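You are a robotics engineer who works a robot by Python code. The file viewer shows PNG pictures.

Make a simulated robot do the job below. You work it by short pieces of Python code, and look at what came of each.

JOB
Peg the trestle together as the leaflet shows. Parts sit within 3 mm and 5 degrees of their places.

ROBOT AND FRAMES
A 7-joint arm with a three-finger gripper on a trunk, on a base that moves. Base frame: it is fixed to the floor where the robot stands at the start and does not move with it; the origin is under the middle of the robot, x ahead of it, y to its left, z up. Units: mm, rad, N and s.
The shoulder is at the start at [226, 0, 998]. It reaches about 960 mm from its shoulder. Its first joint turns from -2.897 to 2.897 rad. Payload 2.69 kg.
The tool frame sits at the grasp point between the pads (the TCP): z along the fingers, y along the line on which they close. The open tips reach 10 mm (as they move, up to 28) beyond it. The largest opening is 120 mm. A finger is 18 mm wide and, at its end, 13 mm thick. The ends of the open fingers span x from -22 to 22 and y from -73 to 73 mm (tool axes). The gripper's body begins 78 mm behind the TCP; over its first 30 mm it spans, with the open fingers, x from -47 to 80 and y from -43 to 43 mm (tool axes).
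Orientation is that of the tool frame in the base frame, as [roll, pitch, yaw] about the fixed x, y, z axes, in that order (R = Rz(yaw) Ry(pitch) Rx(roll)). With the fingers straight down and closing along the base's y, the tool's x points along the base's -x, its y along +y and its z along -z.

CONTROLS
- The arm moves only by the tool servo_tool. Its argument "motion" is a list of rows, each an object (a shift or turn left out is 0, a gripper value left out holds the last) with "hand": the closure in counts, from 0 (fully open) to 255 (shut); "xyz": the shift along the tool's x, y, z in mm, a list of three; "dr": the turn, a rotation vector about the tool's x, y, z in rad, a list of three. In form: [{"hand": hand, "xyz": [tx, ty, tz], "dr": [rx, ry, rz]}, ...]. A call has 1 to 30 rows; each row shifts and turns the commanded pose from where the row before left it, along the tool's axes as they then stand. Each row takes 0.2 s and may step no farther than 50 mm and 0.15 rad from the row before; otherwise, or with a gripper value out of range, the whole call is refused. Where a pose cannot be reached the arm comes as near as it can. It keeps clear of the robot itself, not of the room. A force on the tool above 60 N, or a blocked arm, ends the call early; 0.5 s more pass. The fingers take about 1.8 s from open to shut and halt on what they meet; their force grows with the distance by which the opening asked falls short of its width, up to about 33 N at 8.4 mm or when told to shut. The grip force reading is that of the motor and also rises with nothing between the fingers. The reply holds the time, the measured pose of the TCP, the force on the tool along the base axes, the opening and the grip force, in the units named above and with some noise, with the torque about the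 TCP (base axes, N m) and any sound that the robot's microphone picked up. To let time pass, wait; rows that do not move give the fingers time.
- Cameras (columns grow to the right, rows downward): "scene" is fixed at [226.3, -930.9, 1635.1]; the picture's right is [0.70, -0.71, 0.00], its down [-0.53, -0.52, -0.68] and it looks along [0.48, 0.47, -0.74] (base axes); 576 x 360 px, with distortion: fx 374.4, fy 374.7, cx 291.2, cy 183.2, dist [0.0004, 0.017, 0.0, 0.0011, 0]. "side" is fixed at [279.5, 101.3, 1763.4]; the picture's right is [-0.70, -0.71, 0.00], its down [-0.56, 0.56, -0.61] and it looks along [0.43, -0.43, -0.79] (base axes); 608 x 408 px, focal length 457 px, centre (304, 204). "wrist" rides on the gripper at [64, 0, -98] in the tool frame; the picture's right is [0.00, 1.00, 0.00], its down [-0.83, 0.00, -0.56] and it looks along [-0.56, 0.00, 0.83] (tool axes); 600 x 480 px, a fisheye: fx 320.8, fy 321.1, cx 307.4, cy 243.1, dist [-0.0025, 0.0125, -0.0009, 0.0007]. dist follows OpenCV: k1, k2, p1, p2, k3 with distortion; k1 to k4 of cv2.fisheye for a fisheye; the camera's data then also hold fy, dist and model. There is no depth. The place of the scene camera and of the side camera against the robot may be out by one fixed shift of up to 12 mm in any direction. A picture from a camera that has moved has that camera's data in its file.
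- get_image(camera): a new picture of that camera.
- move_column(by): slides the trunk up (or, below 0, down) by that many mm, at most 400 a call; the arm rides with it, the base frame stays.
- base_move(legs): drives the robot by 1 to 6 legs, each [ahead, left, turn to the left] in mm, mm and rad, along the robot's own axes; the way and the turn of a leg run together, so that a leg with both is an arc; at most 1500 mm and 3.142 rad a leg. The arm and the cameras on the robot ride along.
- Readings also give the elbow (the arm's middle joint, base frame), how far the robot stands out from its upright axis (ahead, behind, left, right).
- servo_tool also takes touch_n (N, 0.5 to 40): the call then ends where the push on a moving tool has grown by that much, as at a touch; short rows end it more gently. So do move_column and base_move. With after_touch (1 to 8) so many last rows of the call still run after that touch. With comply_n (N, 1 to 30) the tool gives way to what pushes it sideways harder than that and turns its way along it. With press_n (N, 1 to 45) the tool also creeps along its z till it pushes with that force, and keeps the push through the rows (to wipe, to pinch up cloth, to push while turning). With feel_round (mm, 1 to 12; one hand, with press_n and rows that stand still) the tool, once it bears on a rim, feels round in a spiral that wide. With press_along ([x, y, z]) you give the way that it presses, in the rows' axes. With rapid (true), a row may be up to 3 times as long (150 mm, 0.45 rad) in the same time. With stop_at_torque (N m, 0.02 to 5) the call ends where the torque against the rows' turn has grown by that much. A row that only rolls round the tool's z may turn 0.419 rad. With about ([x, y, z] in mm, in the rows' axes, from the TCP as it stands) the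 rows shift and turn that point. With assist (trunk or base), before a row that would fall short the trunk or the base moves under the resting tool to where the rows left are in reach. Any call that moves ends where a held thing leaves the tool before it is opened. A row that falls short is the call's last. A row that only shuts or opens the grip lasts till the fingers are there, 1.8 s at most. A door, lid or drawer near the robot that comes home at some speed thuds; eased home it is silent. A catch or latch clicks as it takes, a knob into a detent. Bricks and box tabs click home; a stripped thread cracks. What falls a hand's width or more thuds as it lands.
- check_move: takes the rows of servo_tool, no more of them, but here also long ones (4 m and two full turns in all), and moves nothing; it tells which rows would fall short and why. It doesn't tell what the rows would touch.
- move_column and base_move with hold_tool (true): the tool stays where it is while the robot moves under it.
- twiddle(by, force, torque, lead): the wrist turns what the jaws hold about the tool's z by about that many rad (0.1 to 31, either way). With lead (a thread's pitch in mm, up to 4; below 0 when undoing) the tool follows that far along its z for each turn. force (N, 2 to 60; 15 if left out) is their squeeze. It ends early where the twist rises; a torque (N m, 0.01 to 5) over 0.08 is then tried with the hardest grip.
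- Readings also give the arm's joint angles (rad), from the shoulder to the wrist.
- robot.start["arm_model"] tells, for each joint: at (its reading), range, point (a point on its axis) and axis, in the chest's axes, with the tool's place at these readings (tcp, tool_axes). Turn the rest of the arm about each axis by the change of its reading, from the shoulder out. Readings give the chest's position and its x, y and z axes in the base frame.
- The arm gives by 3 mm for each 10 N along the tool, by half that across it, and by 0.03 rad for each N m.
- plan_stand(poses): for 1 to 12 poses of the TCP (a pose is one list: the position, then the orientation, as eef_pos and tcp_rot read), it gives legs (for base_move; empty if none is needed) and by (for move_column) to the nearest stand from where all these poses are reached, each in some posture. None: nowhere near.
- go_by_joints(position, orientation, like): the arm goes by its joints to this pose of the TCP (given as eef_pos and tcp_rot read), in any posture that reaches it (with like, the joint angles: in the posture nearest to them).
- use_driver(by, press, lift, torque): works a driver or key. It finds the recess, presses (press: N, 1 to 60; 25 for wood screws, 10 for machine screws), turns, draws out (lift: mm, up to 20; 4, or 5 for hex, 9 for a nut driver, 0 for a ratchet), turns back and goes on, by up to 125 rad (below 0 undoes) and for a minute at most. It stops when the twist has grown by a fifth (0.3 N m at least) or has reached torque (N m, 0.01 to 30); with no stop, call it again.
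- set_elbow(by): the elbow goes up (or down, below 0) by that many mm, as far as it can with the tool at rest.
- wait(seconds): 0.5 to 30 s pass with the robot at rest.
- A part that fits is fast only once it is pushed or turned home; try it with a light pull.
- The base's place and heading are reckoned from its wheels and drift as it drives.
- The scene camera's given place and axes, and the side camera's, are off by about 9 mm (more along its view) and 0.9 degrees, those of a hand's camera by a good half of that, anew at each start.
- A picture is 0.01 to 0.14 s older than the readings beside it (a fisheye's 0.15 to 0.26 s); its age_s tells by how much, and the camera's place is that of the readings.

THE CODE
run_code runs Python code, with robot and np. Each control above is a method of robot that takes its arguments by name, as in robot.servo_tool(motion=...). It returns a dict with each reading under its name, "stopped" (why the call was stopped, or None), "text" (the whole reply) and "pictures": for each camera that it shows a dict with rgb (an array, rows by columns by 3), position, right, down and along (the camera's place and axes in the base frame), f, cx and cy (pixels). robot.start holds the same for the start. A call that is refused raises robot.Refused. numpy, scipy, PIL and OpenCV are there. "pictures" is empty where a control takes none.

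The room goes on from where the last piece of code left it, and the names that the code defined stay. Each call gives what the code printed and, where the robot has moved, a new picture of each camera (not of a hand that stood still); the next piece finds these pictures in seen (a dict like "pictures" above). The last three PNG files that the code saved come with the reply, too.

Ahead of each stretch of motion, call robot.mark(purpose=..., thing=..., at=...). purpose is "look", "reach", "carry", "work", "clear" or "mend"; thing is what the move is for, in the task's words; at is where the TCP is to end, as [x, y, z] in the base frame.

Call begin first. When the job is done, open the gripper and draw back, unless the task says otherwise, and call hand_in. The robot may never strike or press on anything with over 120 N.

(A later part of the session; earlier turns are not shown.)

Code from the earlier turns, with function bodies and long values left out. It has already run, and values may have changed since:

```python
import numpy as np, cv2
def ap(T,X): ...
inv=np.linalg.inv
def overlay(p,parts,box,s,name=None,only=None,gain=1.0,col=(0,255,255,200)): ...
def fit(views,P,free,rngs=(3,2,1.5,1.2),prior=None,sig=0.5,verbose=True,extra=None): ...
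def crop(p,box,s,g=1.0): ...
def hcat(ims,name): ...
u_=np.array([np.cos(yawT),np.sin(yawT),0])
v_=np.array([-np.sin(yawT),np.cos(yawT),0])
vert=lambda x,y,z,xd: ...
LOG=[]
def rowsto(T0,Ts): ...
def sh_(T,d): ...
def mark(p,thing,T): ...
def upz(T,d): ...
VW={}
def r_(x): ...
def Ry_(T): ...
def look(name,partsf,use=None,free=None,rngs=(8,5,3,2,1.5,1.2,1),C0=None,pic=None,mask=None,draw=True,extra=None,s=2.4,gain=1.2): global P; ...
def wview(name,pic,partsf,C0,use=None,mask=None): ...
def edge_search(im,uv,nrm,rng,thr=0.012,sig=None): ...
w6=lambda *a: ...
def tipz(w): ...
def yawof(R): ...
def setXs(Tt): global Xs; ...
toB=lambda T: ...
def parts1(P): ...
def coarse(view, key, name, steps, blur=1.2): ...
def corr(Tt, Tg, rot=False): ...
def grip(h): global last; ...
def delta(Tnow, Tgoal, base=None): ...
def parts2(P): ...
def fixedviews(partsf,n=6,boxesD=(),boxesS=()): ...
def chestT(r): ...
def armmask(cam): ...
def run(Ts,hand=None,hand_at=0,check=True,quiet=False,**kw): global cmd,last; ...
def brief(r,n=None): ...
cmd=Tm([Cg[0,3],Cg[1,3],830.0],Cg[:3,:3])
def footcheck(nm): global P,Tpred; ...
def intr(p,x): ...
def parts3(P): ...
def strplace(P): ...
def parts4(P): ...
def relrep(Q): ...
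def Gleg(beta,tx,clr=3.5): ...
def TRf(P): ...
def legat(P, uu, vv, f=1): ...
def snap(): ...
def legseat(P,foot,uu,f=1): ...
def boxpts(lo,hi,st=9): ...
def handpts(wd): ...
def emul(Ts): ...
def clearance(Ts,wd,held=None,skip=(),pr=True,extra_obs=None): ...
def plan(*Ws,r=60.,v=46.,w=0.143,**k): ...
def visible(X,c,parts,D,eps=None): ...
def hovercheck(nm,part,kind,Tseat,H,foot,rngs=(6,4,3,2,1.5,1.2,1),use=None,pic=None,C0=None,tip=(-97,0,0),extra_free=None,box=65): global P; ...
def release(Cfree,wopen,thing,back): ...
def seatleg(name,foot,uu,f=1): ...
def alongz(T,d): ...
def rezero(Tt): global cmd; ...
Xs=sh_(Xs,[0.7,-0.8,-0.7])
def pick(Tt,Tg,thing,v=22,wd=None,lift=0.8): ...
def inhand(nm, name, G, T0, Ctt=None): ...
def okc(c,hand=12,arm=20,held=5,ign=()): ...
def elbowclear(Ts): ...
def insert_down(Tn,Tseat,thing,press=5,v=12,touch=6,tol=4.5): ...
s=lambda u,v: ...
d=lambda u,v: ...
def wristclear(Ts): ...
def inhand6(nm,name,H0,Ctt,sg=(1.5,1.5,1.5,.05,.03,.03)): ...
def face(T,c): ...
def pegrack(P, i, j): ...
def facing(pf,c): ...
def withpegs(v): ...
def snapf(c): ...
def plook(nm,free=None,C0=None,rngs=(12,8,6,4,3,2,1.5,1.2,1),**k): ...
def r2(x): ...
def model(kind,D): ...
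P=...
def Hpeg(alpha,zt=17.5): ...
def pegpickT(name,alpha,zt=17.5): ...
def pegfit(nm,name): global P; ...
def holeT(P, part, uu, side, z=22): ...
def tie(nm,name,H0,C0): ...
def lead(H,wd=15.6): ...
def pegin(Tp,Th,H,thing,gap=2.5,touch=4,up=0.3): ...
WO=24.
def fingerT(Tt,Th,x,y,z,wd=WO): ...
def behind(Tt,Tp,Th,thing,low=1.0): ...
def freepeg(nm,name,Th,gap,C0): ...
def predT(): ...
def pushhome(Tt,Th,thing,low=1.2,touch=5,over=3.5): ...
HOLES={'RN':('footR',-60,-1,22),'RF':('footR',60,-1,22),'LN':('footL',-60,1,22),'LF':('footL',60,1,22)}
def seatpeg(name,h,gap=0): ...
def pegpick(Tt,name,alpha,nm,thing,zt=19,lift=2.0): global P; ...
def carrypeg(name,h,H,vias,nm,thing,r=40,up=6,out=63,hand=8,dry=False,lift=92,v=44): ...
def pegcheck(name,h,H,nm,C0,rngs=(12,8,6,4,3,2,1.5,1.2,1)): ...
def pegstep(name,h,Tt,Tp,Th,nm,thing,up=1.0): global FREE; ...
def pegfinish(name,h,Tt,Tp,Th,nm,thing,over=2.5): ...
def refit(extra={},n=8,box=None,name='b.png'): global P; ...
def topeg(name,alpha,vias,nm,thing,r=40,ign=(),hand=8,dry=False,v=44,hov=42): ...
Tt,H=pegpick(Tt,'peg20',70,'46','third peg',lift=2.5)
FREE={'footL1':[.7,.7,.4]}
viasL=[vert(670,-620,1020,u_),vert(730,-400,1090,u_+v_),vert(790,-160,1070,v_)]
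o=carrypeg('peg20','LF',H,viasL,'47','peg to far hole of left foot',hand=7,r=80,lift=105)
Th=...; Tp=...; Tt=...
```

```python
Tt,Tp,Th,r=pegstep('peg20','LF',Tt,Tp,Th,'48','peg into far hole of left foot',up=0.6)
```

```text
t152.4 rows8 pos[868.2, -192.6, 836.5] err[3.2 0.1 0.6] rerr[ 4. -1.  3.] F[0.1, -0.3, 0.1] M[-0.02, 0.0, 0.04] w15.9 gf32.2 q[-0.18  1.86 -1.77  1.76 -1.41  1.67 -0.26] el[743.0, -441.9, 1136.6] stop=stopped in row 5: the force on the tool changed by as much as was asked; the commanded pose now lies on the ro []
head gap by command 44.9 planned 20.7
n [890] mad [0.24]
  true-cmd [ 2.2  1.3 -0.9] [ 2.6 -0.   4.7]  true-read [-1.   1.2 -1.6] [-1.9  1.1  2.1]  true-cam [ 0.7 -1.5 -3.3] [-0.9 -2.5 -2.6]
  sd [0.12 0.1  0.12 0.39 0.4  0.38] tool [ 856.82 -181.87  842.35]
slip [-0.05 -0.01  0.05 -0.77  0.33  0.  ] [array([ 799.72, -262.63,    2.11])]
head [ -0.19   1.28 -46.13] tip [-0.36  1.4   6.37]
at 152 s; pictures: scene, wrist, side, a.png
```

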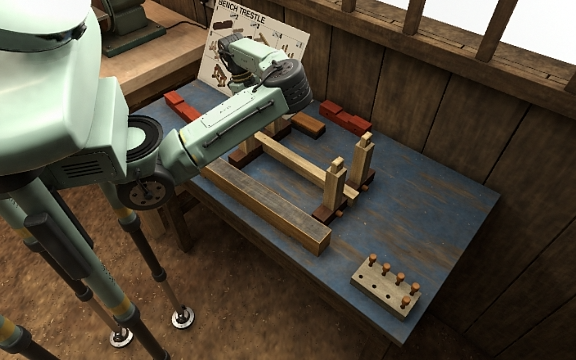

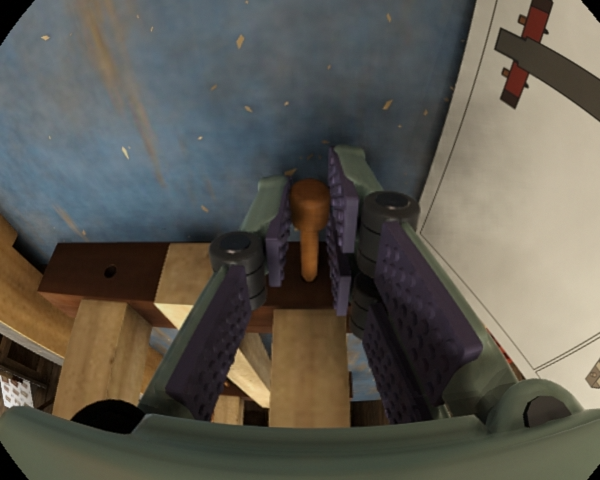

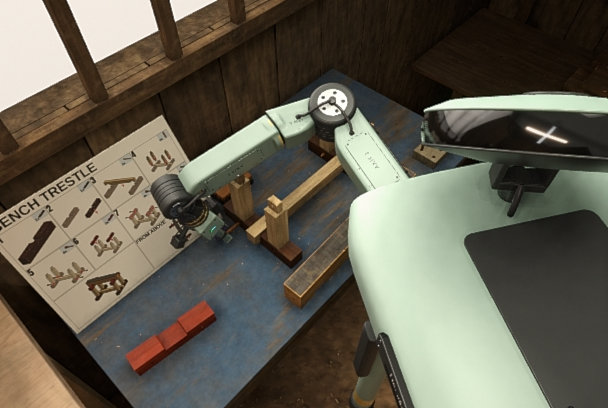

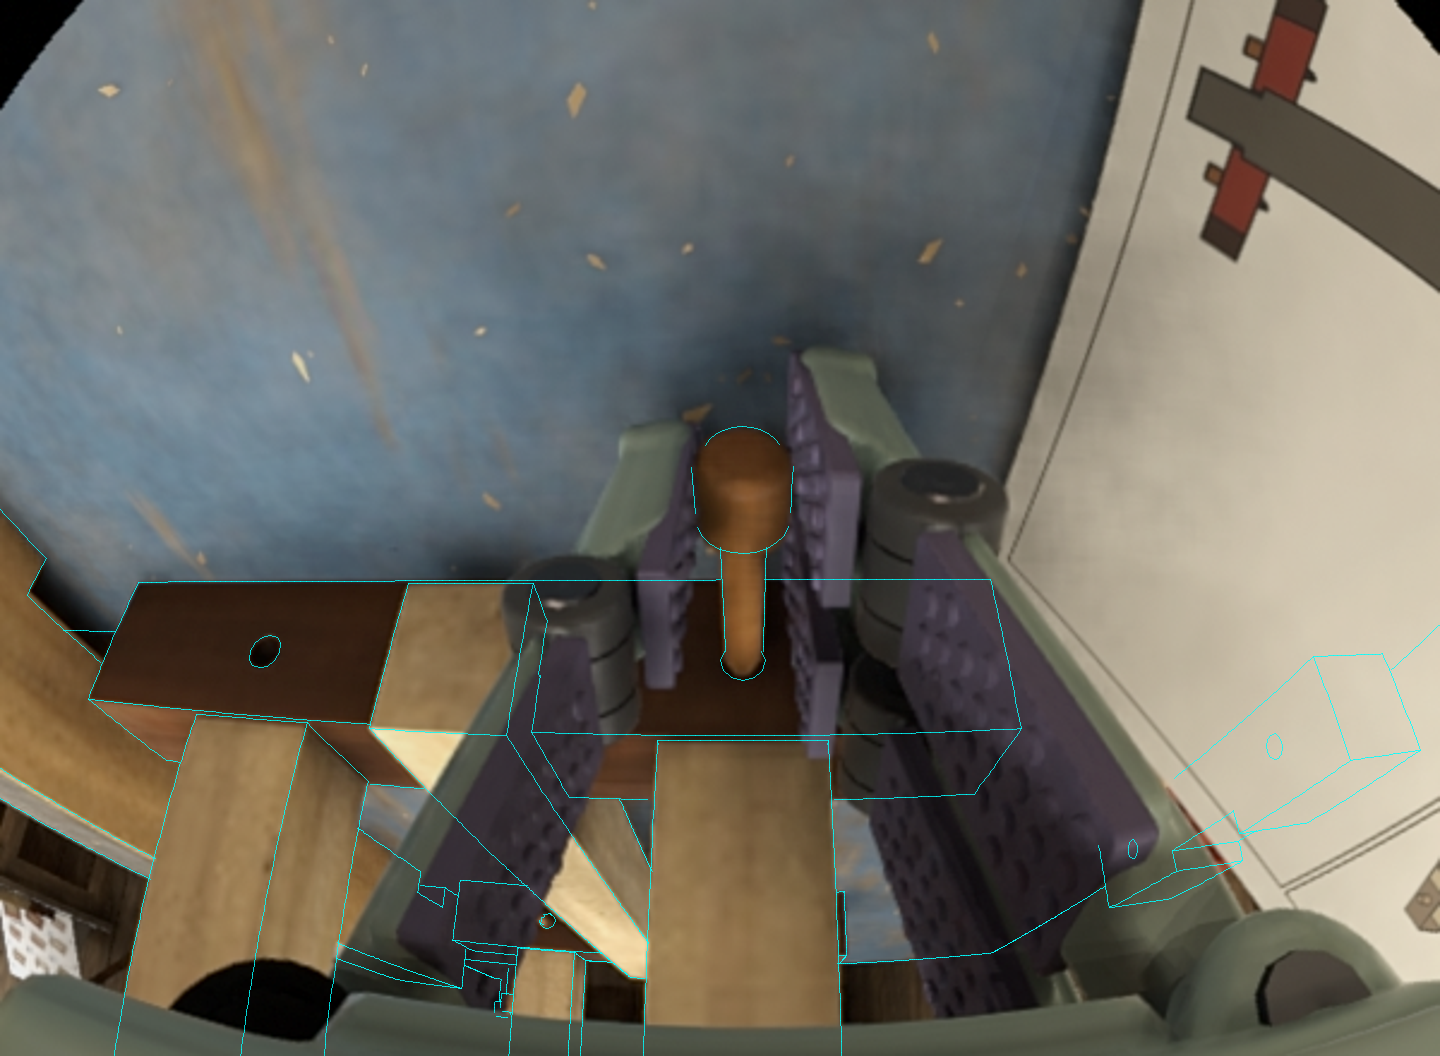

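```python
Tt,Tp,Th,r=pegstep('peg20','LF',Tt,Tp,Th,'49','peg into far hole of left foot',up=0.4)
```

```text
t154.4 rows6 pos[867.8, -216.0, 838.1] err[2.4 2.1 0.6] rerr[ 2.  5. -1.] F[1.4, 0.0, -0.1] M[-0.02, -0.01, -0.02] w15.9 gf32.7 q[-0.12  1.87 -1.77  1.79 -1.41  1.67 -0.28] el[737.8, -461.2, 1138.6] stop= []
head gap by command 20.6 planned 20.6
n [1020] mad [0.28]
  true-cmd [ 2.7  1.7 -1.4] [ 1.5  5.7 -0.9]  true-read [ 0.4 -0.4 -1.9] [-0.2  1.   0.4]  true-cam [ 1.   0.2 -3.4] [ 2.4 -1.4 -2.1]
  sd [0.09 0.07 0.08 0.35 0.35 0.32] tool [ 858.13 -206.92  843.58]
slip [ 0.13 -0.2   0.29 -1.22  2.02  0.  ] [array([ 800.04, -262.18,    2.11])]
head [  0.09  -0.19 -20.26] tip [ 0.49 -0.18 32.24]
at 154 s; pictures: scene, wrist, side, a.png
```

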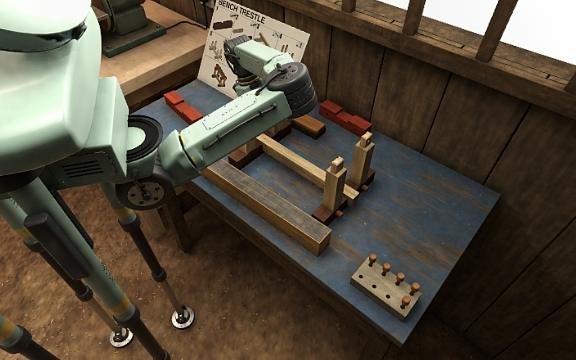

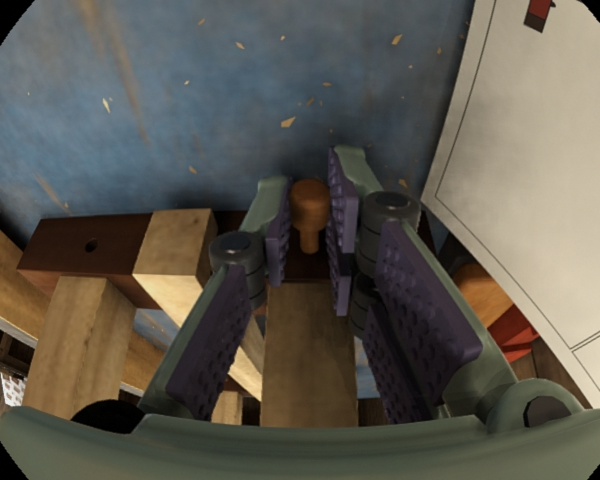

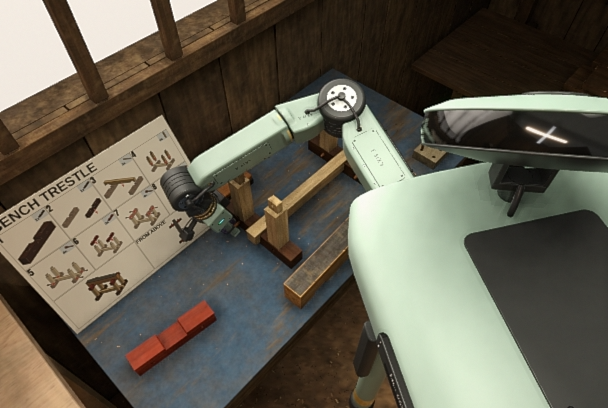

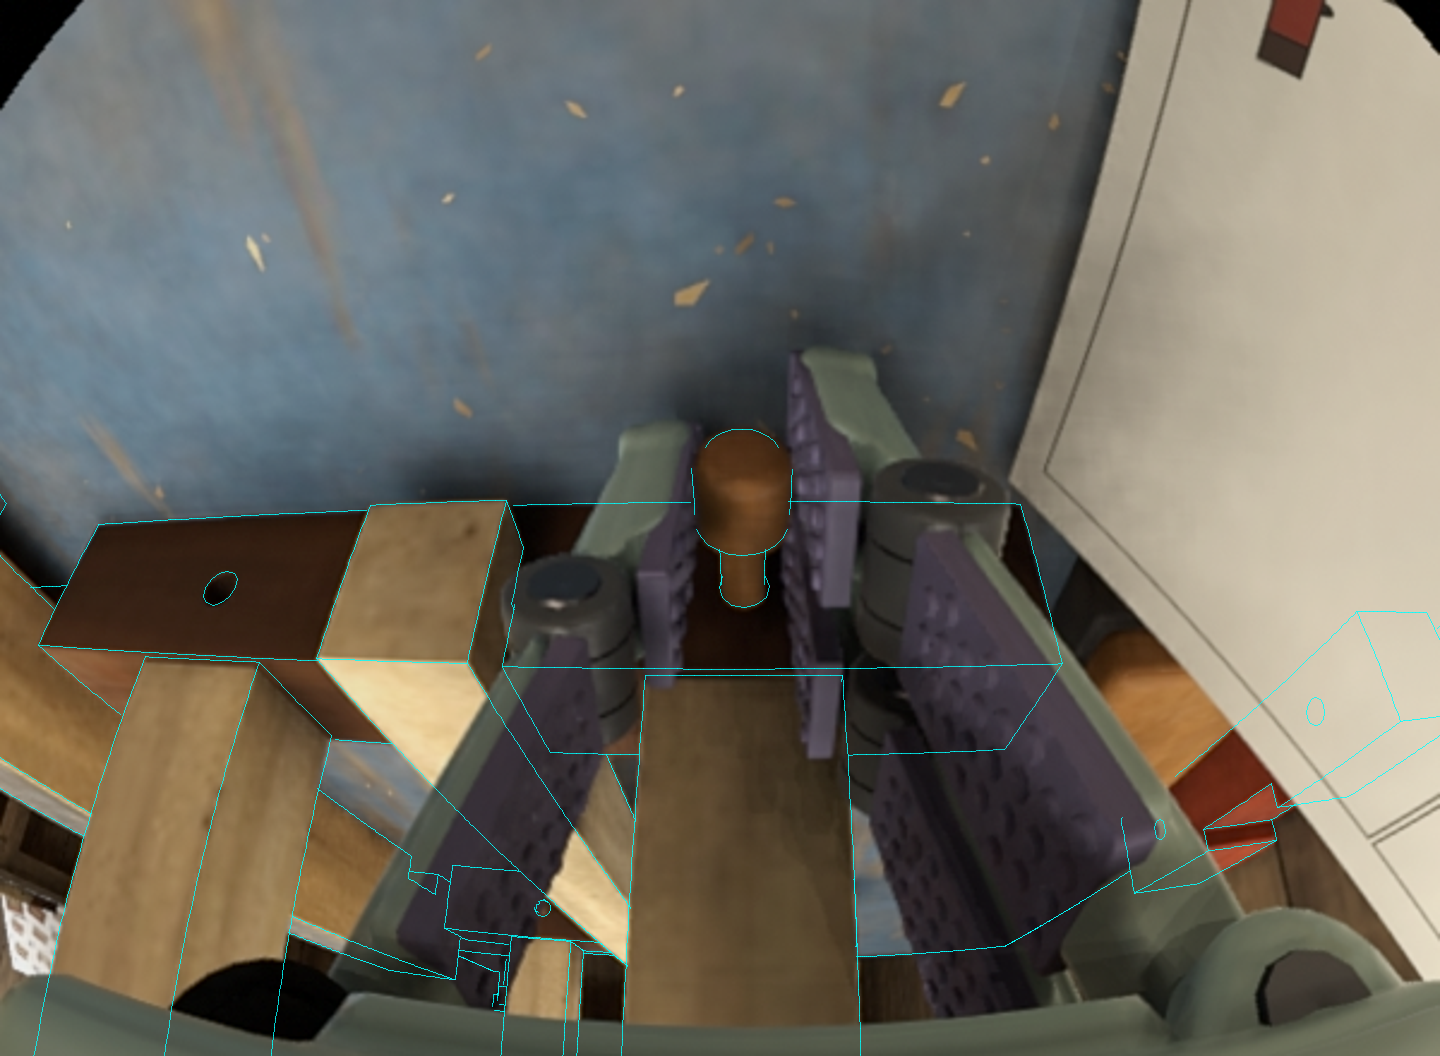

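```python
o=pegfinish('peg20','LF',Tt,Tp,Th,'50','peg in far hole of left foot')
if o:Tt,f,r=o
```

```text
t155.0 rowsNone pos[867.7, -215.9, 837.7] err[2.3 2.2 0.2] rerr[ 2.  5. -1.] F[-0.4, -0.3, 0.0] M[-0.01, 0.02, 0.03] w24.2 gf0.1 q[-0.12  1.87 -1.77  1.79 -1.41  1.67 -0.28] el[735.2, -457.8, 1140.4] stop= ['mean force: [0.2, 0.26, 0.06]']
t156.4 rows5 pos[849.7, -179.6, 838.7] err[2.7 1.6 0.9] rerr[ 2.  4. -1.] F[0.5, 0.6, -0.1] M[0.02, 0.02, -0.02] w24.2 gf0.1 q[-0.2   1.87 -1.76  1.8  -1.39  1.68 -0.2 ] el[744.0, -433.6, 1137.3] stop= []
n [972] mad [0.18]
  true-cmd [ 3.8  1.6 -1.1] [0.  2.2 0.9]  true-read [ 1.2 -0.1 -1.9] [-1.7 -1.4  1.8]  true-cam [ 1.8  0.5 -2.6] [ 1.8 -3.8  0.3]
  sd [0.11 0.11 0.13 0.28 0.36 0.31] tool [ 840.28 -170.41  844.19]
peg [ -0.62   0.53 -20.38] corner [ -1.29   0.58 -39.99]
t157.7 rows9 pos[847.1, -186.8, 838.3] err[1.2 0.  1.1] rerr[ 2.  5. -1.] F[0.1, -0.7, 0.2] M[0.0, 0.04, 0.04] w24.2 gf0.1 q[-0.18  1.87 -1.76  1.81 -1.39  1.68 -0.2 ] el[743.7, -441.7, 1138.7] stop=stopped in row 4: the force on the tool changed by as much as was asked; the commanded pose now lies on the ro []
cmd beyond home -19.4 
n [933] mad [0.21]
  true-cmd [ 2.2 -0.5 -1.9] [-0.6  6.1  1. ]  true-read [ 1.  -0.6 -3. ] [-2.3  1.4  2.4]  true-cam [ 1.6  0.1 -3.5] [ 0.6 -1.2 -2. ]
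  sd [0.1  0.1  0.12 0.28 0.32 0.26] tool [ 837.62 -178.15  842.73]
corner [  2.36   2.1  -33.1 ] [array([ 800.23, -262.93,    1.72])]
at 158 s; pictures: scene, wrist, side, a.png
```

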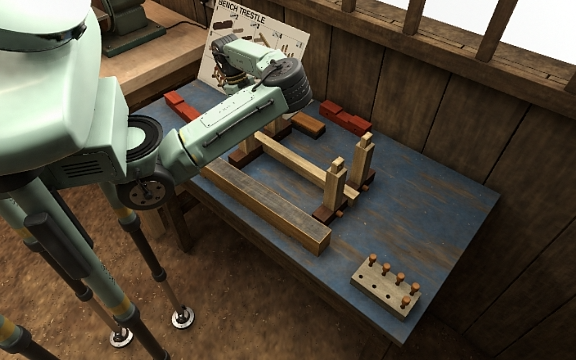

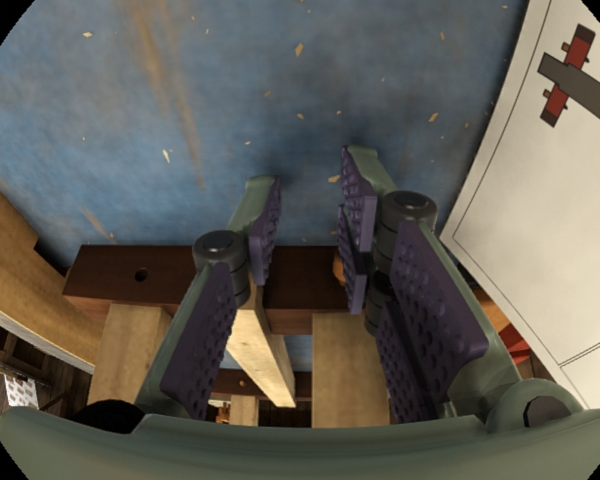

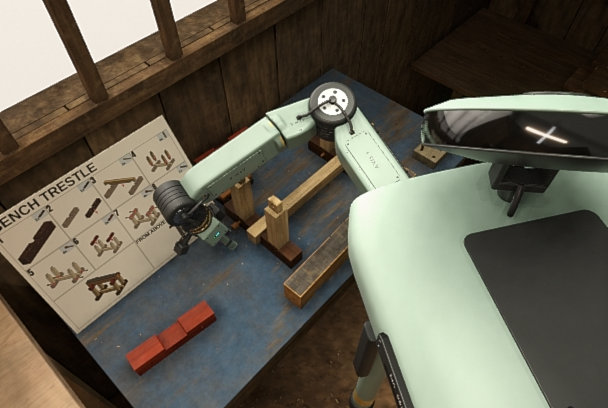

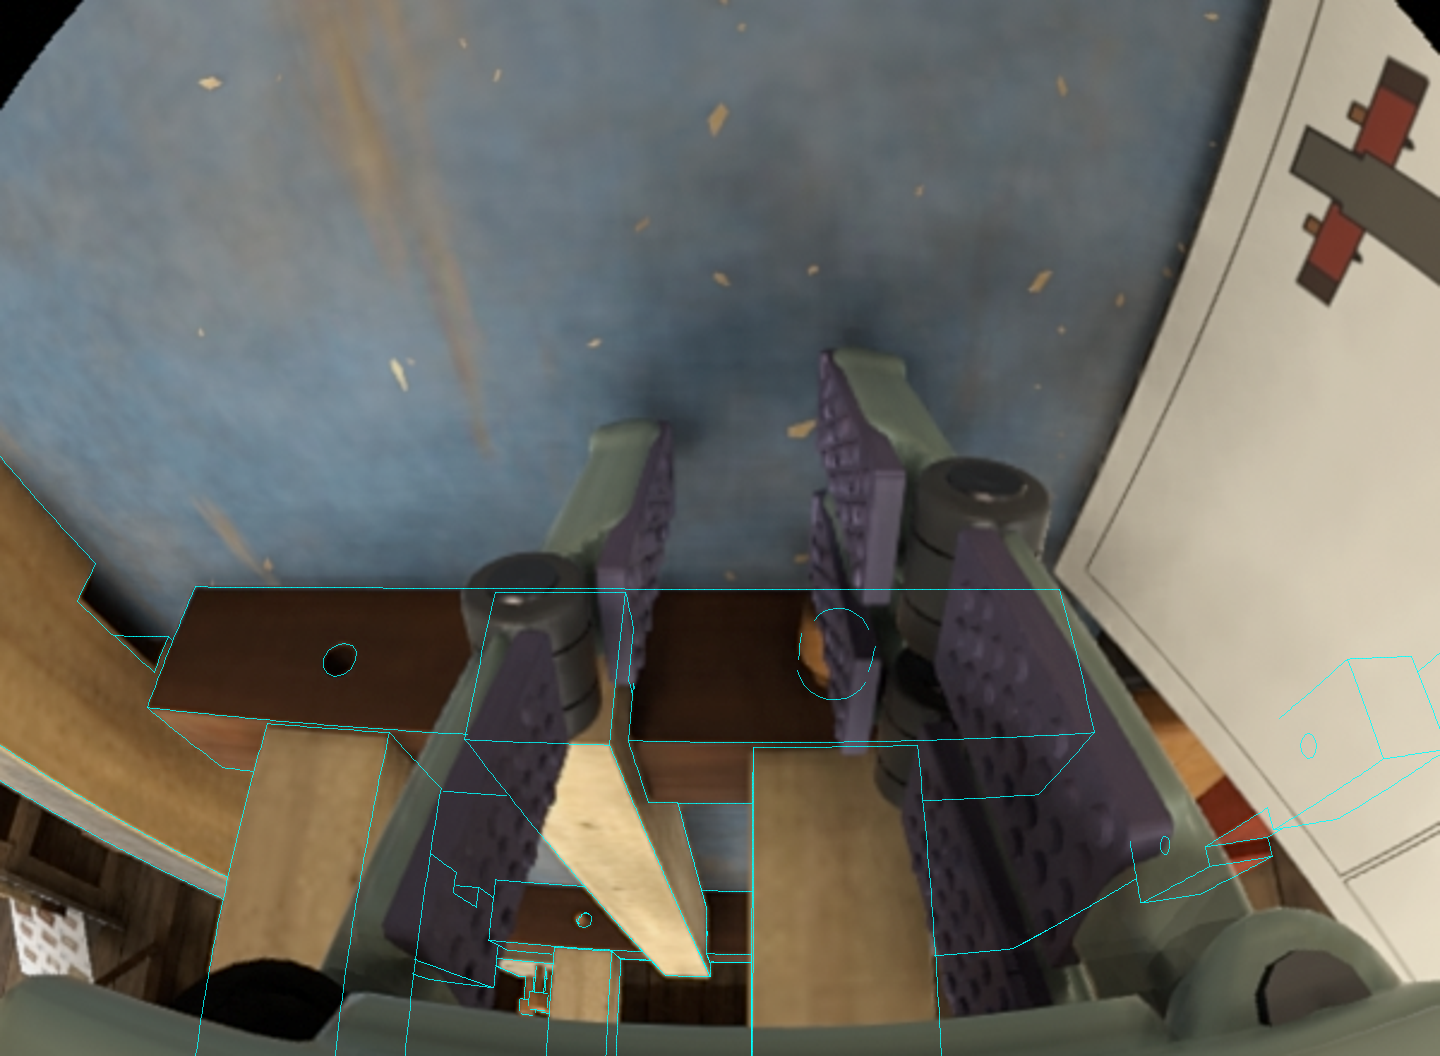

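```python
print(r['stopped']);print(LOG[-3]['stopped'] or '', [l['stopped'] for l in LOG[-6:]])
key='qpeg20'
for g0 in (4,8,12,16):
    P[key]=np.array([0,.3,-g0,0,0,0.]);v=dict(VW['50b']);v['use']=['peg20']
    Pq=fit([v],P,{key:[.5,.5,5,.01,.01,0]},rngs=(4,3,2,1.5,1),verbose=False);print(g0,Pq[key][:3],fit.sd[key][:3])
P=Pq
v=VW['50b'];hcat([overlay(v['cam'](P),v['parts'](P),(300,200,400,320),7,gain=1.6),crop(v['cam'](P),(300,200,400,320),7,1.6)],'a.png')
refit()
```

```text
stopped in row 4: the force on the tool changed by as much as was asked; the commanded pose now lies on the row's line, as far along as the tool got
 [None, "stopped in row 5: the force on the tool changed by as much as was asked; the commanded pose now lies on the row's line, as far along as the tool got", None, None, None, "stopped in row 4: the force on the tool changed by as much as was asked; the commanded pose now lies on the row's line, as far along as the tool got"]
4 [-0.02  0.32 -5.81] [0.18 0.48 0.99]
8 [-0.09  0.31 -9.27] [0.16 0.48 0.88]
12 [-0.08  0.26 -9.47] [0.16 0.48 0.88]
16 [  0.08   0.32 -15.66] [0.17 0.49 1.12]
{'footR1': array([ 811.73, -582.23,    2.17]), 'footL1': array([ 799.3 , -263.51,    1.66]), 'str2': array([ 805.83, -423.03,   92.19])}
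at 158 s; pictures: a.png, b.png
```

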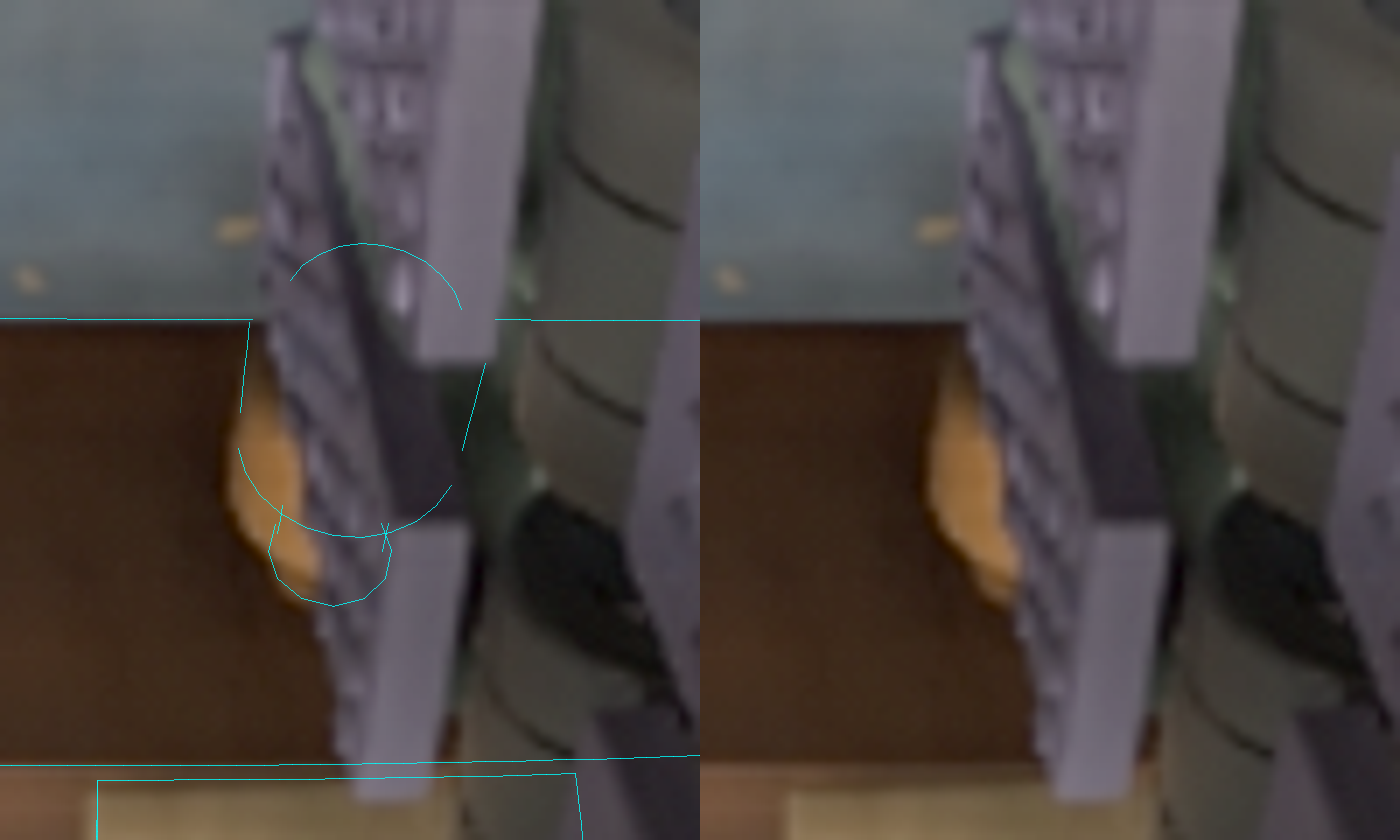

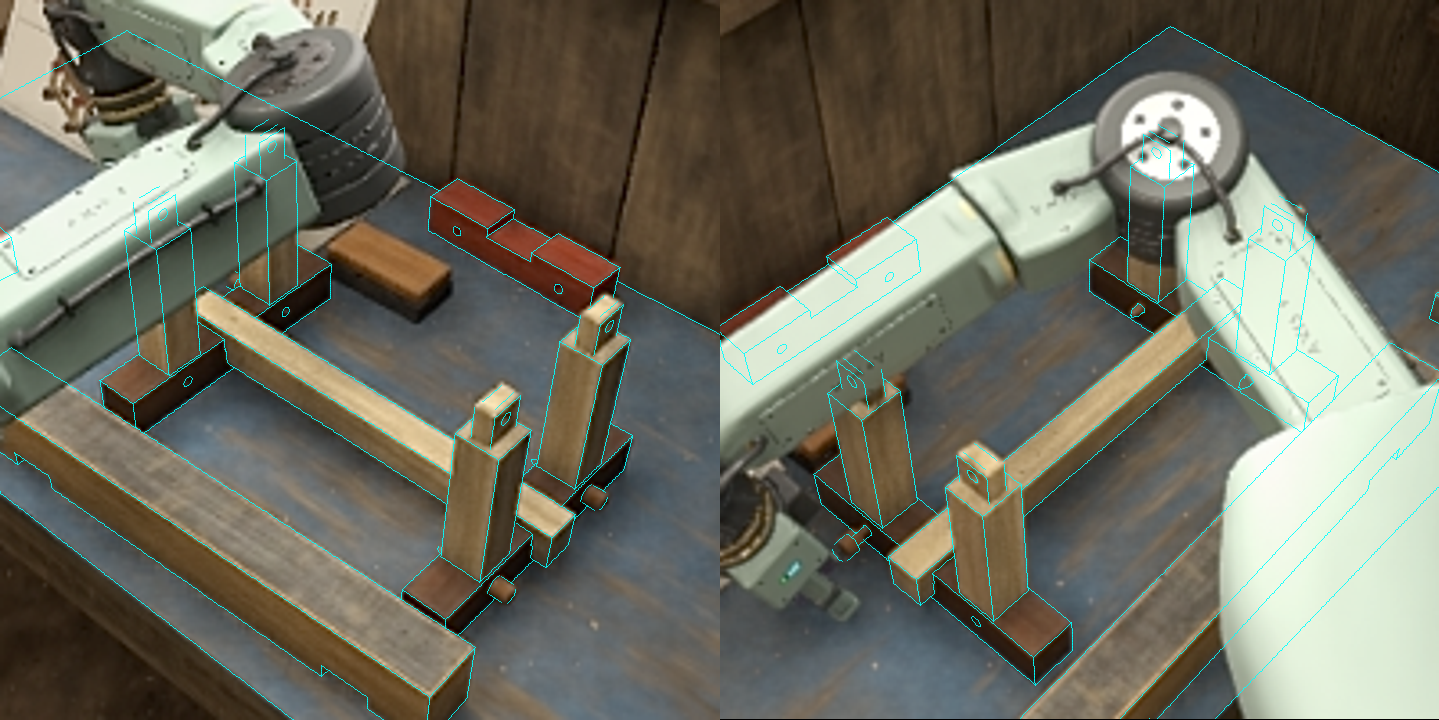

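```python
def pushhome(Tt,Th,thing,low=1.0,touch=6,over=2.5,step=3.5):
    c=ap(inv(Th)@Tt,[-22,WO/2+6,tipz(WO)]);Hm=delta(Tt,fingerT(Tt,Th,0,low,-15));f=Xs[:3,:3].T@Th[:3,2]
    d=c[2]+15;zs=list(np.linspace(d,-3,int(np.ceil((-3-d)/step))+1)[1:])+list(np.linspace(-3,over,4)[1:])
    mark('work',thing,Hm)
    r=run([sh_(Hm,z*f) for z in zs],touch_n=touch)
    print('cmd beyond home',round(float((cmd[:3,3]-Hm[:3,3])@f),1))
    return Hm,f,r
def pushagain(name,h,nm,thing,**k):
    key='q'+name
    Tt=plook(nm+'a',C0=predT(),free=dict(FREE),rngs=(4,3,2,1.5,1.2,1),draw=False);Th=holeT(P,*HOLES[h])
    Hm,f,r=pushhome(Tt,Th,thing+' home',**k)
    P[key]=np.array([0,.3,0,0,0,0.])
    Tt=plook(nm+'b',C0=predT(),free=dict(FREE),rngs=(6,4,3,2,1.5,1.2,1));Th=holeT(P,*HOLES[h])
    print('corner',ap(inv(Th)@Tt,[-22,WO/2+6,tipz(WO)]),[P[k] for k in FREE])
    return Tt,f,r
P['qpeg20'][2]=-10
Tt,f,r=pushagain('peg20','LF','51','peg in far hole of left foot')
```

```text
n [944] mad [0.21]
  true-cmd [ 1.9 -0.6 -2. ] [-1.   5.9  1.8]  true-read [ 0.7 -0.6 -3.1] [-2.7  1.2  3.1]  true-cam [ 1.3  0.  -3.6] [ 0.1 -1.4 -1.2]
  sd [0.1  0.11 0.12 0.29 0.31 0.27] tool [ 837.27 -178.19  842.65]
t159.6 rows8 pos[850.0, -204.7, 839.5] err[1.3 2.6 1.1] rerr[ 4.  5. -0.] F[0.1, 4.3, -0.9] M[0.09, -0.04, 0.08] w24.2 gf0.2 q[-0.13  1.88 -1.76  1.84 -1.4   1.66 -0.23] el[736.4, -459.6, 1139.0] stop= []
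cmd beyond home 2.5
n [1058] mad [0.22]
  true-cmd [ 2.1  3.  -2.1] [0.9 5.8 2.5]  true-read [ 0.9  0.4 -3.2] [-2.8  1.1  2.8]  true-cam [ 2.   0.2 -4.2] [-3.9 -1.4 -2.7]
  sd [0.09 0.08 0.09 0.28 0.29 0.25] tool [ 840.64 -195.05  843.69]
corner [ -0.87   1.17 -16.24] [array([ 799.6 , -263.07,    1.78])]
at 160 s; pictures: scene, wrist, side, a.png
```

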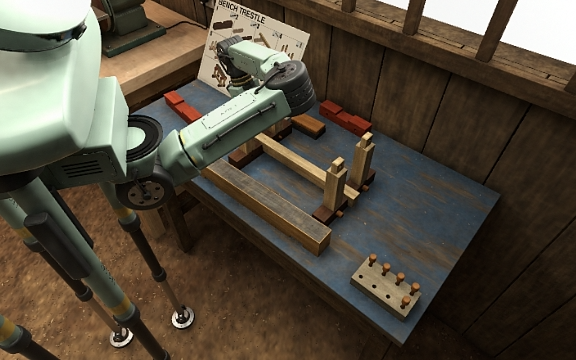

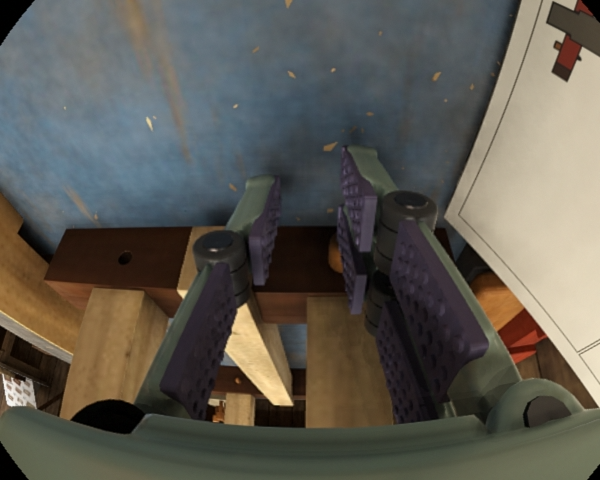

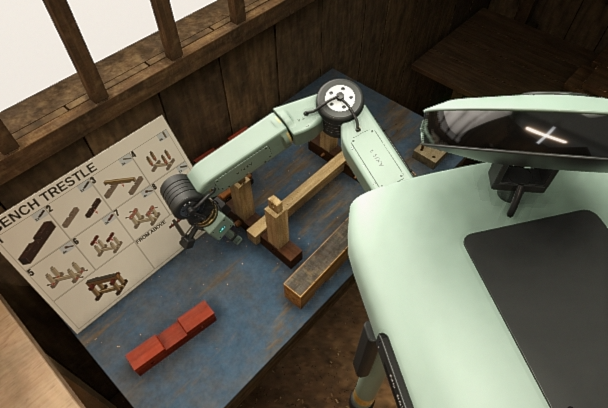

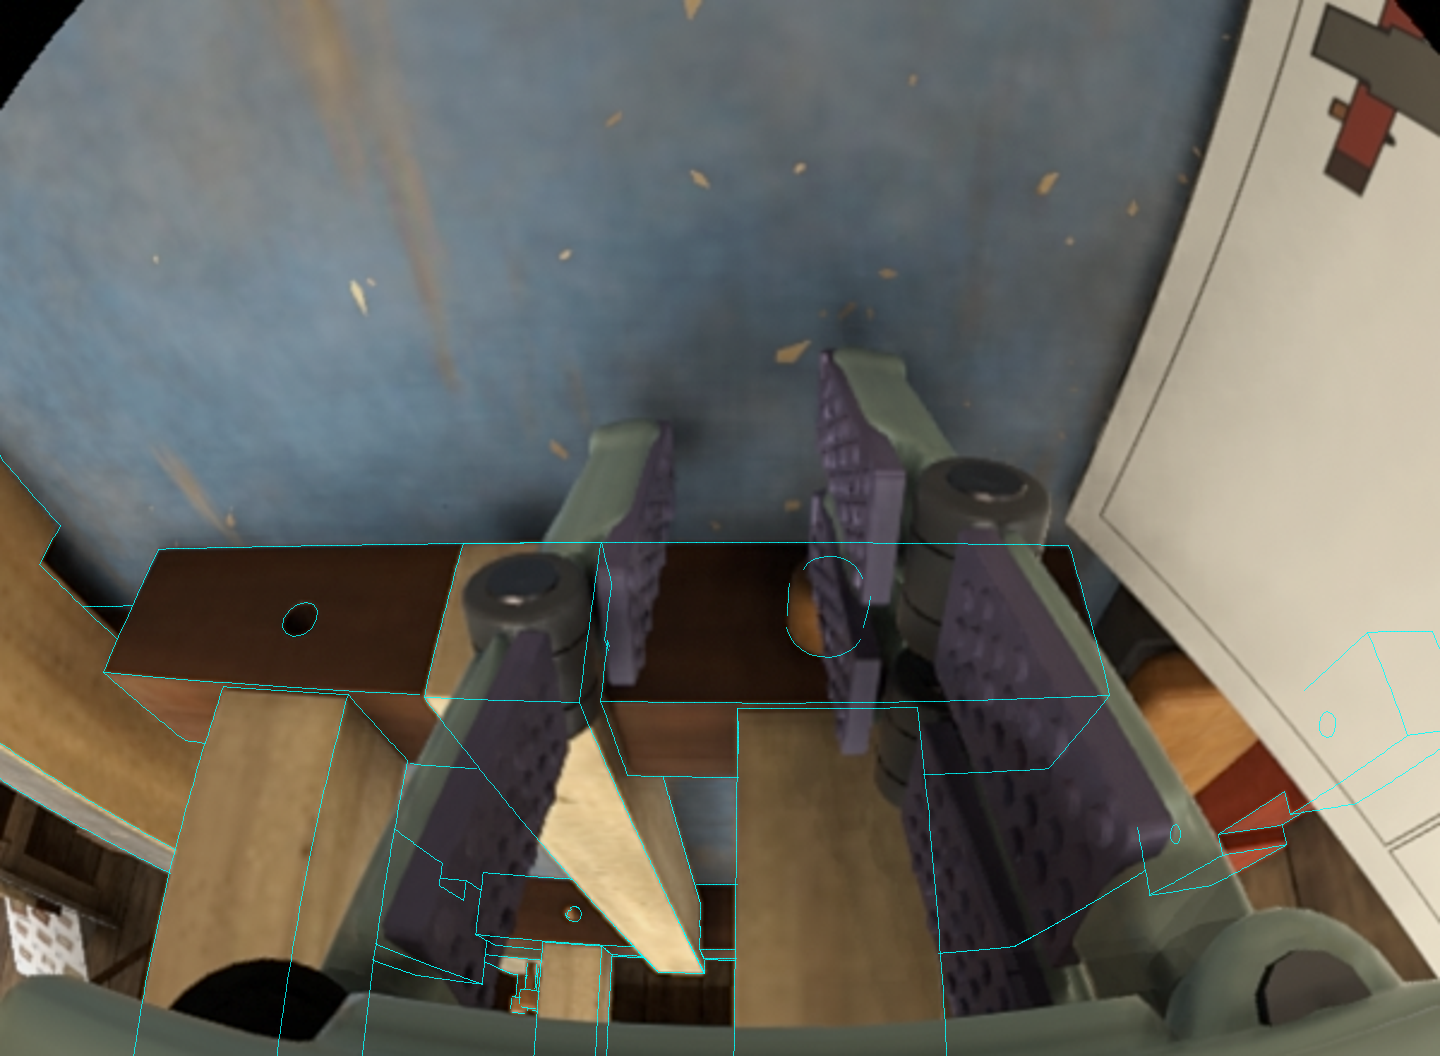

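```python
FREE={}
Tt=topeg('peg30',70,[sh_(upz(cmd,14),-25*f)]+[toB(x) for x in viasL[::-1]],'52','fourth peg',ign=('hand-peg20',),r=80)
if Tt is not None:refit({'qpeg20':[.01,.01,3,0,0,0]})
```

```text
rows 27 {'hand-peg20': (3.1, 0), 'hand-table': (12.1, 0), 'hand-str': (15.8, 0), 'hand-footL': (18.1, 0), 'hand-leg2': (23.3, 0)} lim [1.05 0.19 0.82 0.47 1.48 0.17 2.02] qend [ 1.78  0.93 -1.08  1.62 -1.23  1.3  -0.98]
(128, 'leg4', array([ 730., -444., 1152.])) {'wall': (227, 0), 'sill': (209, 0), 'leaflet': (134, 0), 'prop': (168, 0)}
t165.5 rows27 pos[587.6, -878.4, 883.5] err[-0.6  0.6 -0.1] rerr[2. 2. 0.] F[1.0, -0.7, 0.4] M[0.01, -0.01, 0.04] w24.2 gf0.1 q[ 1.78  0.92 -1.06  1.62 -1.24  1.31 -0.98] el[223.7, -577.1, 834.4] stop= []
n [1263] mad [0.22]
  true-cmd [-0.1 -0.1 -3. ] [1.9 2.5 3.6]  true-read [ 0.5 -0.6 -2.9] [0.1 0.7 3.2]  true-cam [ 1.4 -0.9 -1.1] [ 3.4 -0.6  0.6]
  sd [0.09 0.08 0.11 0.39 0.43 0.19] tool [ 587.77 -873.54  888.03]
peg offset [-0.26 -0.2  -0.01 -0.44  2.09  0.  ]
{'footR1': array([ 811.6 , -582.97,    2.12]), 'footL1': array([ 799.1 , -263.89,    1.3 ]), 'str2': array([ 805.7 , -423.56,   92.17]), 'qpeg20': array([ 0.  ,  0.3 , -0.94,  0.  ,  0.  ,  0.  ])}
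at 165 s; pictures: scene, wrist, side, a.png, b.png
```

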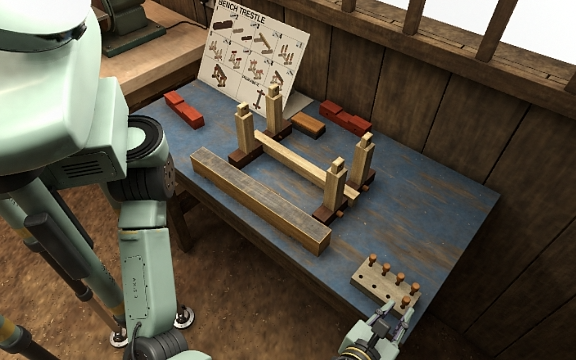

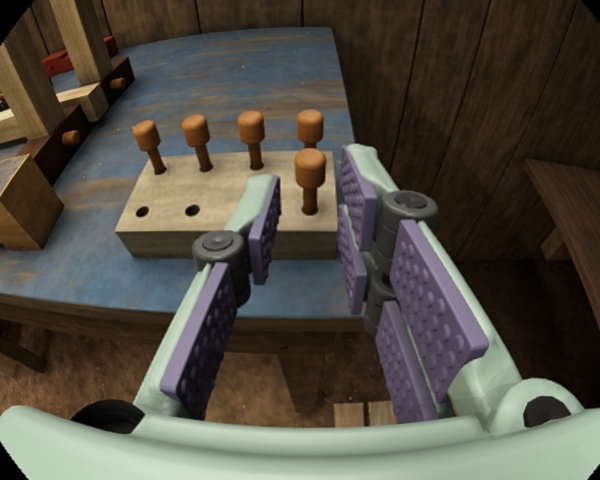

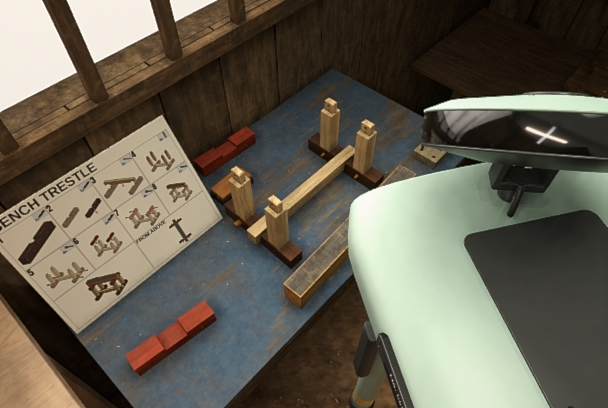

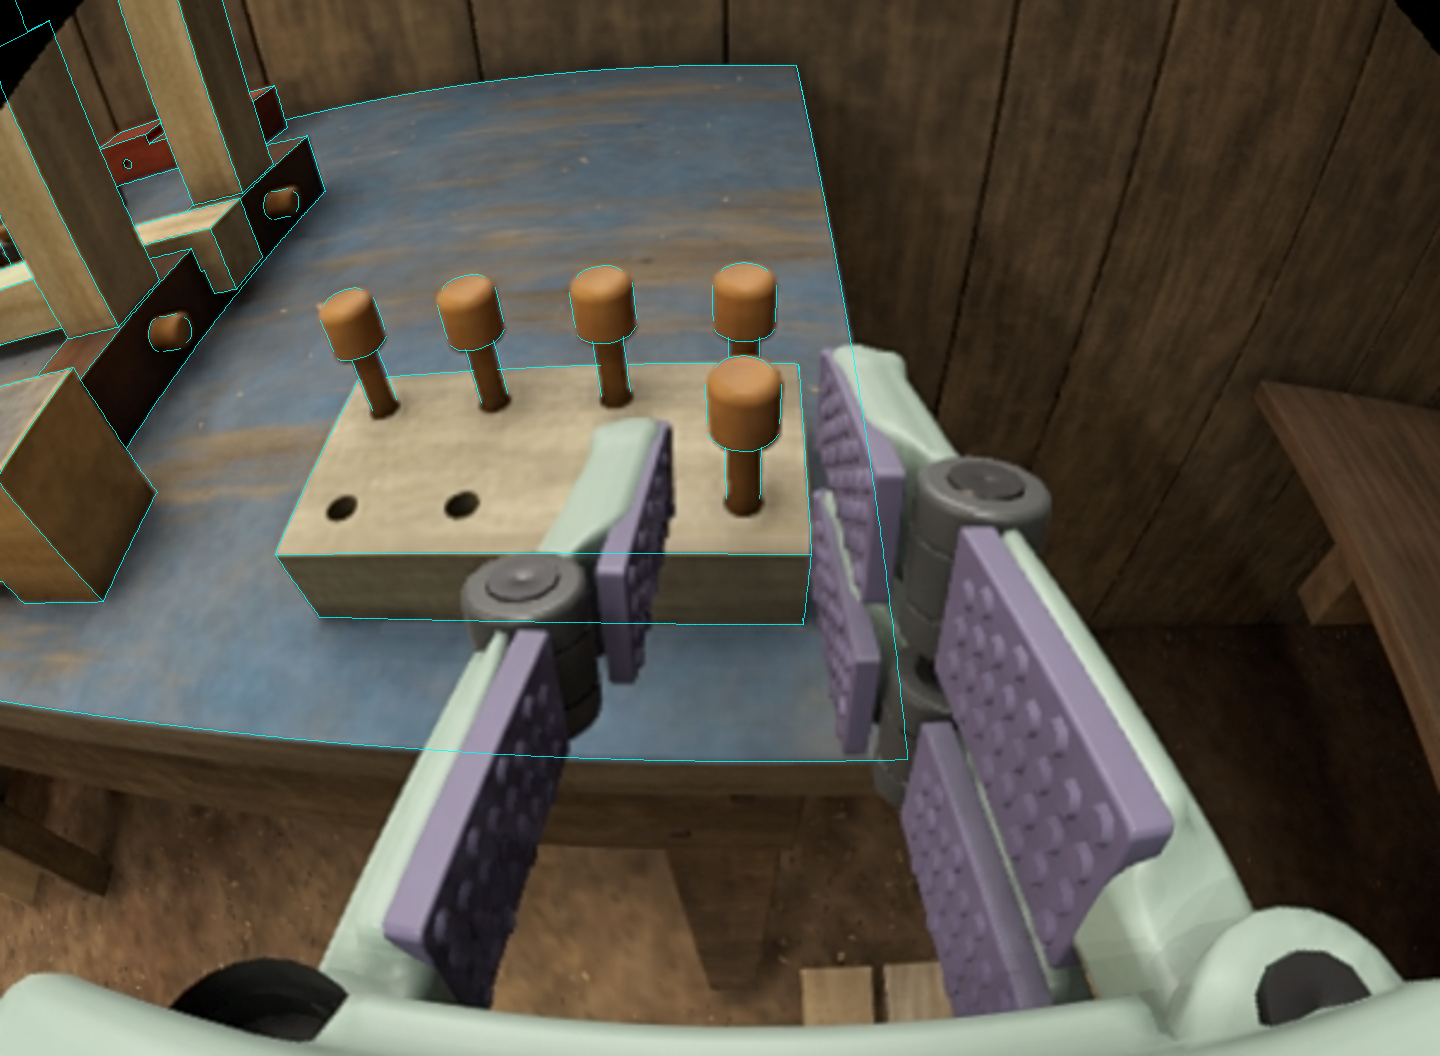

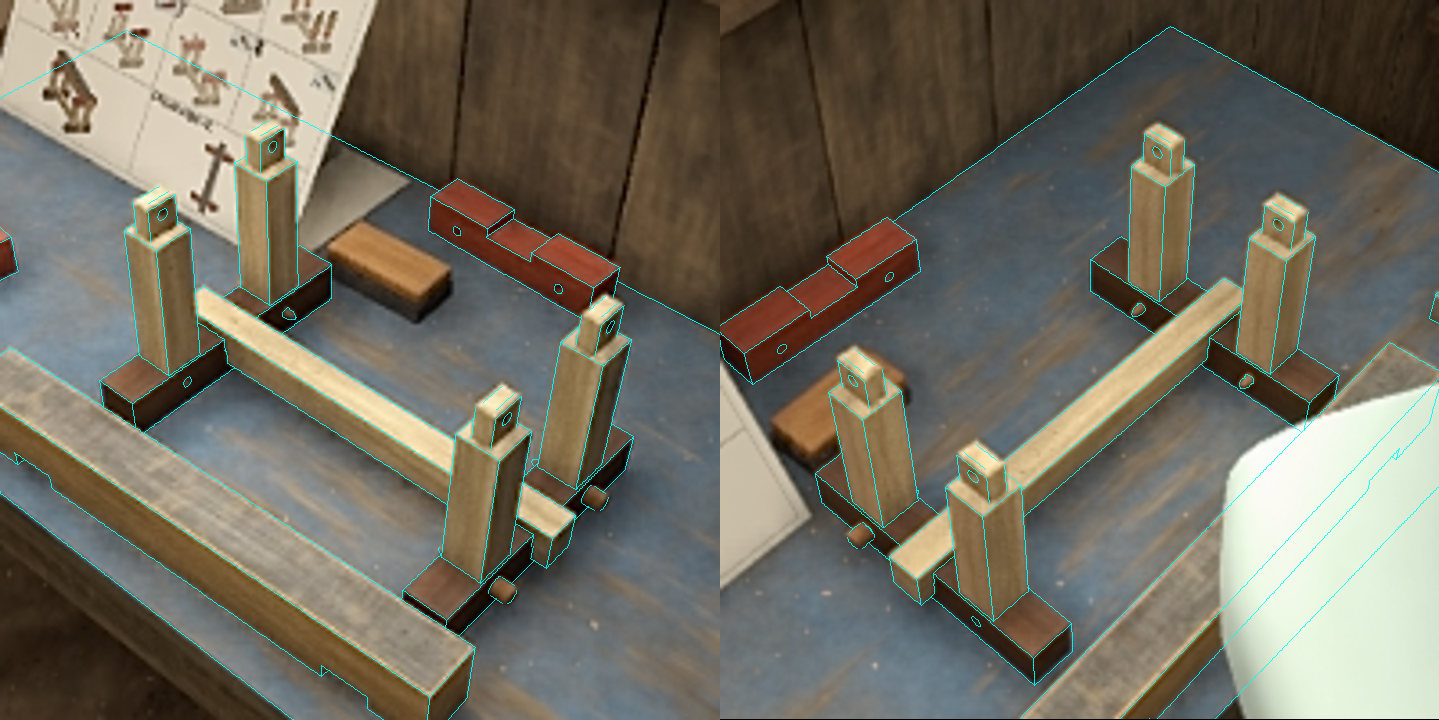

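```python
def lft(Tt):return float(np.clip(Tt[2,3]-(Xs@cmd)[2,3]+3.4,0,4))
Tt,H=pegpick(Tt,'peg30',70,'53','fourth peg',lift=lft(Tt))
FREE={'footL1':[.7,.7,.4]}
viasN=[vert(670,-620,1020,u_),vert(710,-400,1090,u_+v_),vert(735,-160,1070,v_)]
if H is not None and abs(ap(H,[0,0,-7.5])-[0,0,18]).max()<3:
    o=carrypeg('peg30','LN',H,viasN,'54','peg to near hole of left foot',hand=7,r=80,lift=105,up=5)
    if o:Tt,Tp,Th=o
```

```text
t167.5 rows5 pos[627.4, -877.5, 868.1] err[ 0.   0.7 -1.5] rerr[ 3.  4. -1.] F[-0.8, 0.8, 0.4] M[0.0, 0.02, 0.02] w24.2 gf0.1 q[ 1.72  0.91 -1.09  1.62 -1.28  1.24 -0.96] el[243.6, -587.2, 829.2] stop= []
t168.3 rowsNone pos[627.3, -877.5, 868.1] err[-0.1  0.7 -1.5] rerr[ 3.  4. -1.] F[0.7, 0.1, 0.5] M[0.01, 0.01, -0.04] w16.0 gf30.8 q[ 1.72  0.91 -1.09  1.62 -1.28  1.24 -0.96] el[243.6, -587.2, 829.2] stop= ['mean force: [-0.11, -0.33, 0.1]']
n [1192] mad [0.2]
  true-cmd [ 0.5 -0.4 -3.6] [1.6 7.  0.9]  true-read [ 0.5 -1.2 -2. ] [-0.9  3.2  1.5]  true-cam [ 0.3  0.7 -2.8] [ 2.6  2.6 -1.7]
  sd [0.06 0.07 0.09 0.4  0.36 0.21] tool [ 627.45 -872.57  873.48]
head centre [ 0.04  0.14 18.18] axis [-0.94 -0.    0.35] lead [16.5  6.2 16.8]
rows 28 {'held-rack': (-11.6, 0), 'hand-table': (10.5, 27), 'held-footL': (16.3, 27), 'held-table': (18.7, 0), 'hand-rack': (18.7, 0), 'held-leg1': (20.2, 27), 'hand-peg31': (22.8, 0), 'arm-leg1': (42.3, 27)} lim [1.15 0.18 0.9  0.45 1.51 0.19 2.06] qend [-0.16  1.85 -1.67  2.1  -1.35  1.7   0.07]
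(119, 'leg4', array([ 734., -441., 1142.])) {'wall': (333, 26), 'sill': (315, 26), 'leaflet': (219, 27), 'prop': (274, 26)}
[[644.0, -871.0, 824.0], [644.0, -871.0, 854.0], [643.0, -860.0, 894.0], [638.0, -833.0, 918.0], [634.0, -804.0, 924.0], [629.0, -776.0, 930.0]]
t174.3 rows28 pos[749.6, -175.7, 840.8] err[ 2.2  0.6 -0.5] rerr[ 3.  2. -4.] F[-0.5, -0.8, -0.6] M[0.03, 0.0, -0.02] w16.0 gf33.1 q[-0.16  1.89 -1.69  2.09 -1.32  1.66  0.06] el[738.5, -446.1, 1143.9] stop= []
n [1074] mad [0.22]
  true-cmd [2.7 1.7 1.6] [ 3.8  1.2 -3.1]  true-read [0.5 1.1 2.1] [ 1.  -0.7  1.2]  true-cam [0.7 1.7 1.6] [ 1.  -2.  -3.8]
  sd [0.14 0.06 0.08 0.26 0.36 0.23] tool [ 739.44 -166.82  850.3 ]
slip [ 0.15  0.42 -0.32 -1.04  3.05  0.  ] [array([ 799.8 , -263.4 ,    1.25])]
head [ -1.71  -6.11 -64.49] tip [ -1.42  -5.85 -11.99]
at 174 s; pictures: scene, wrist, side, a.png
```

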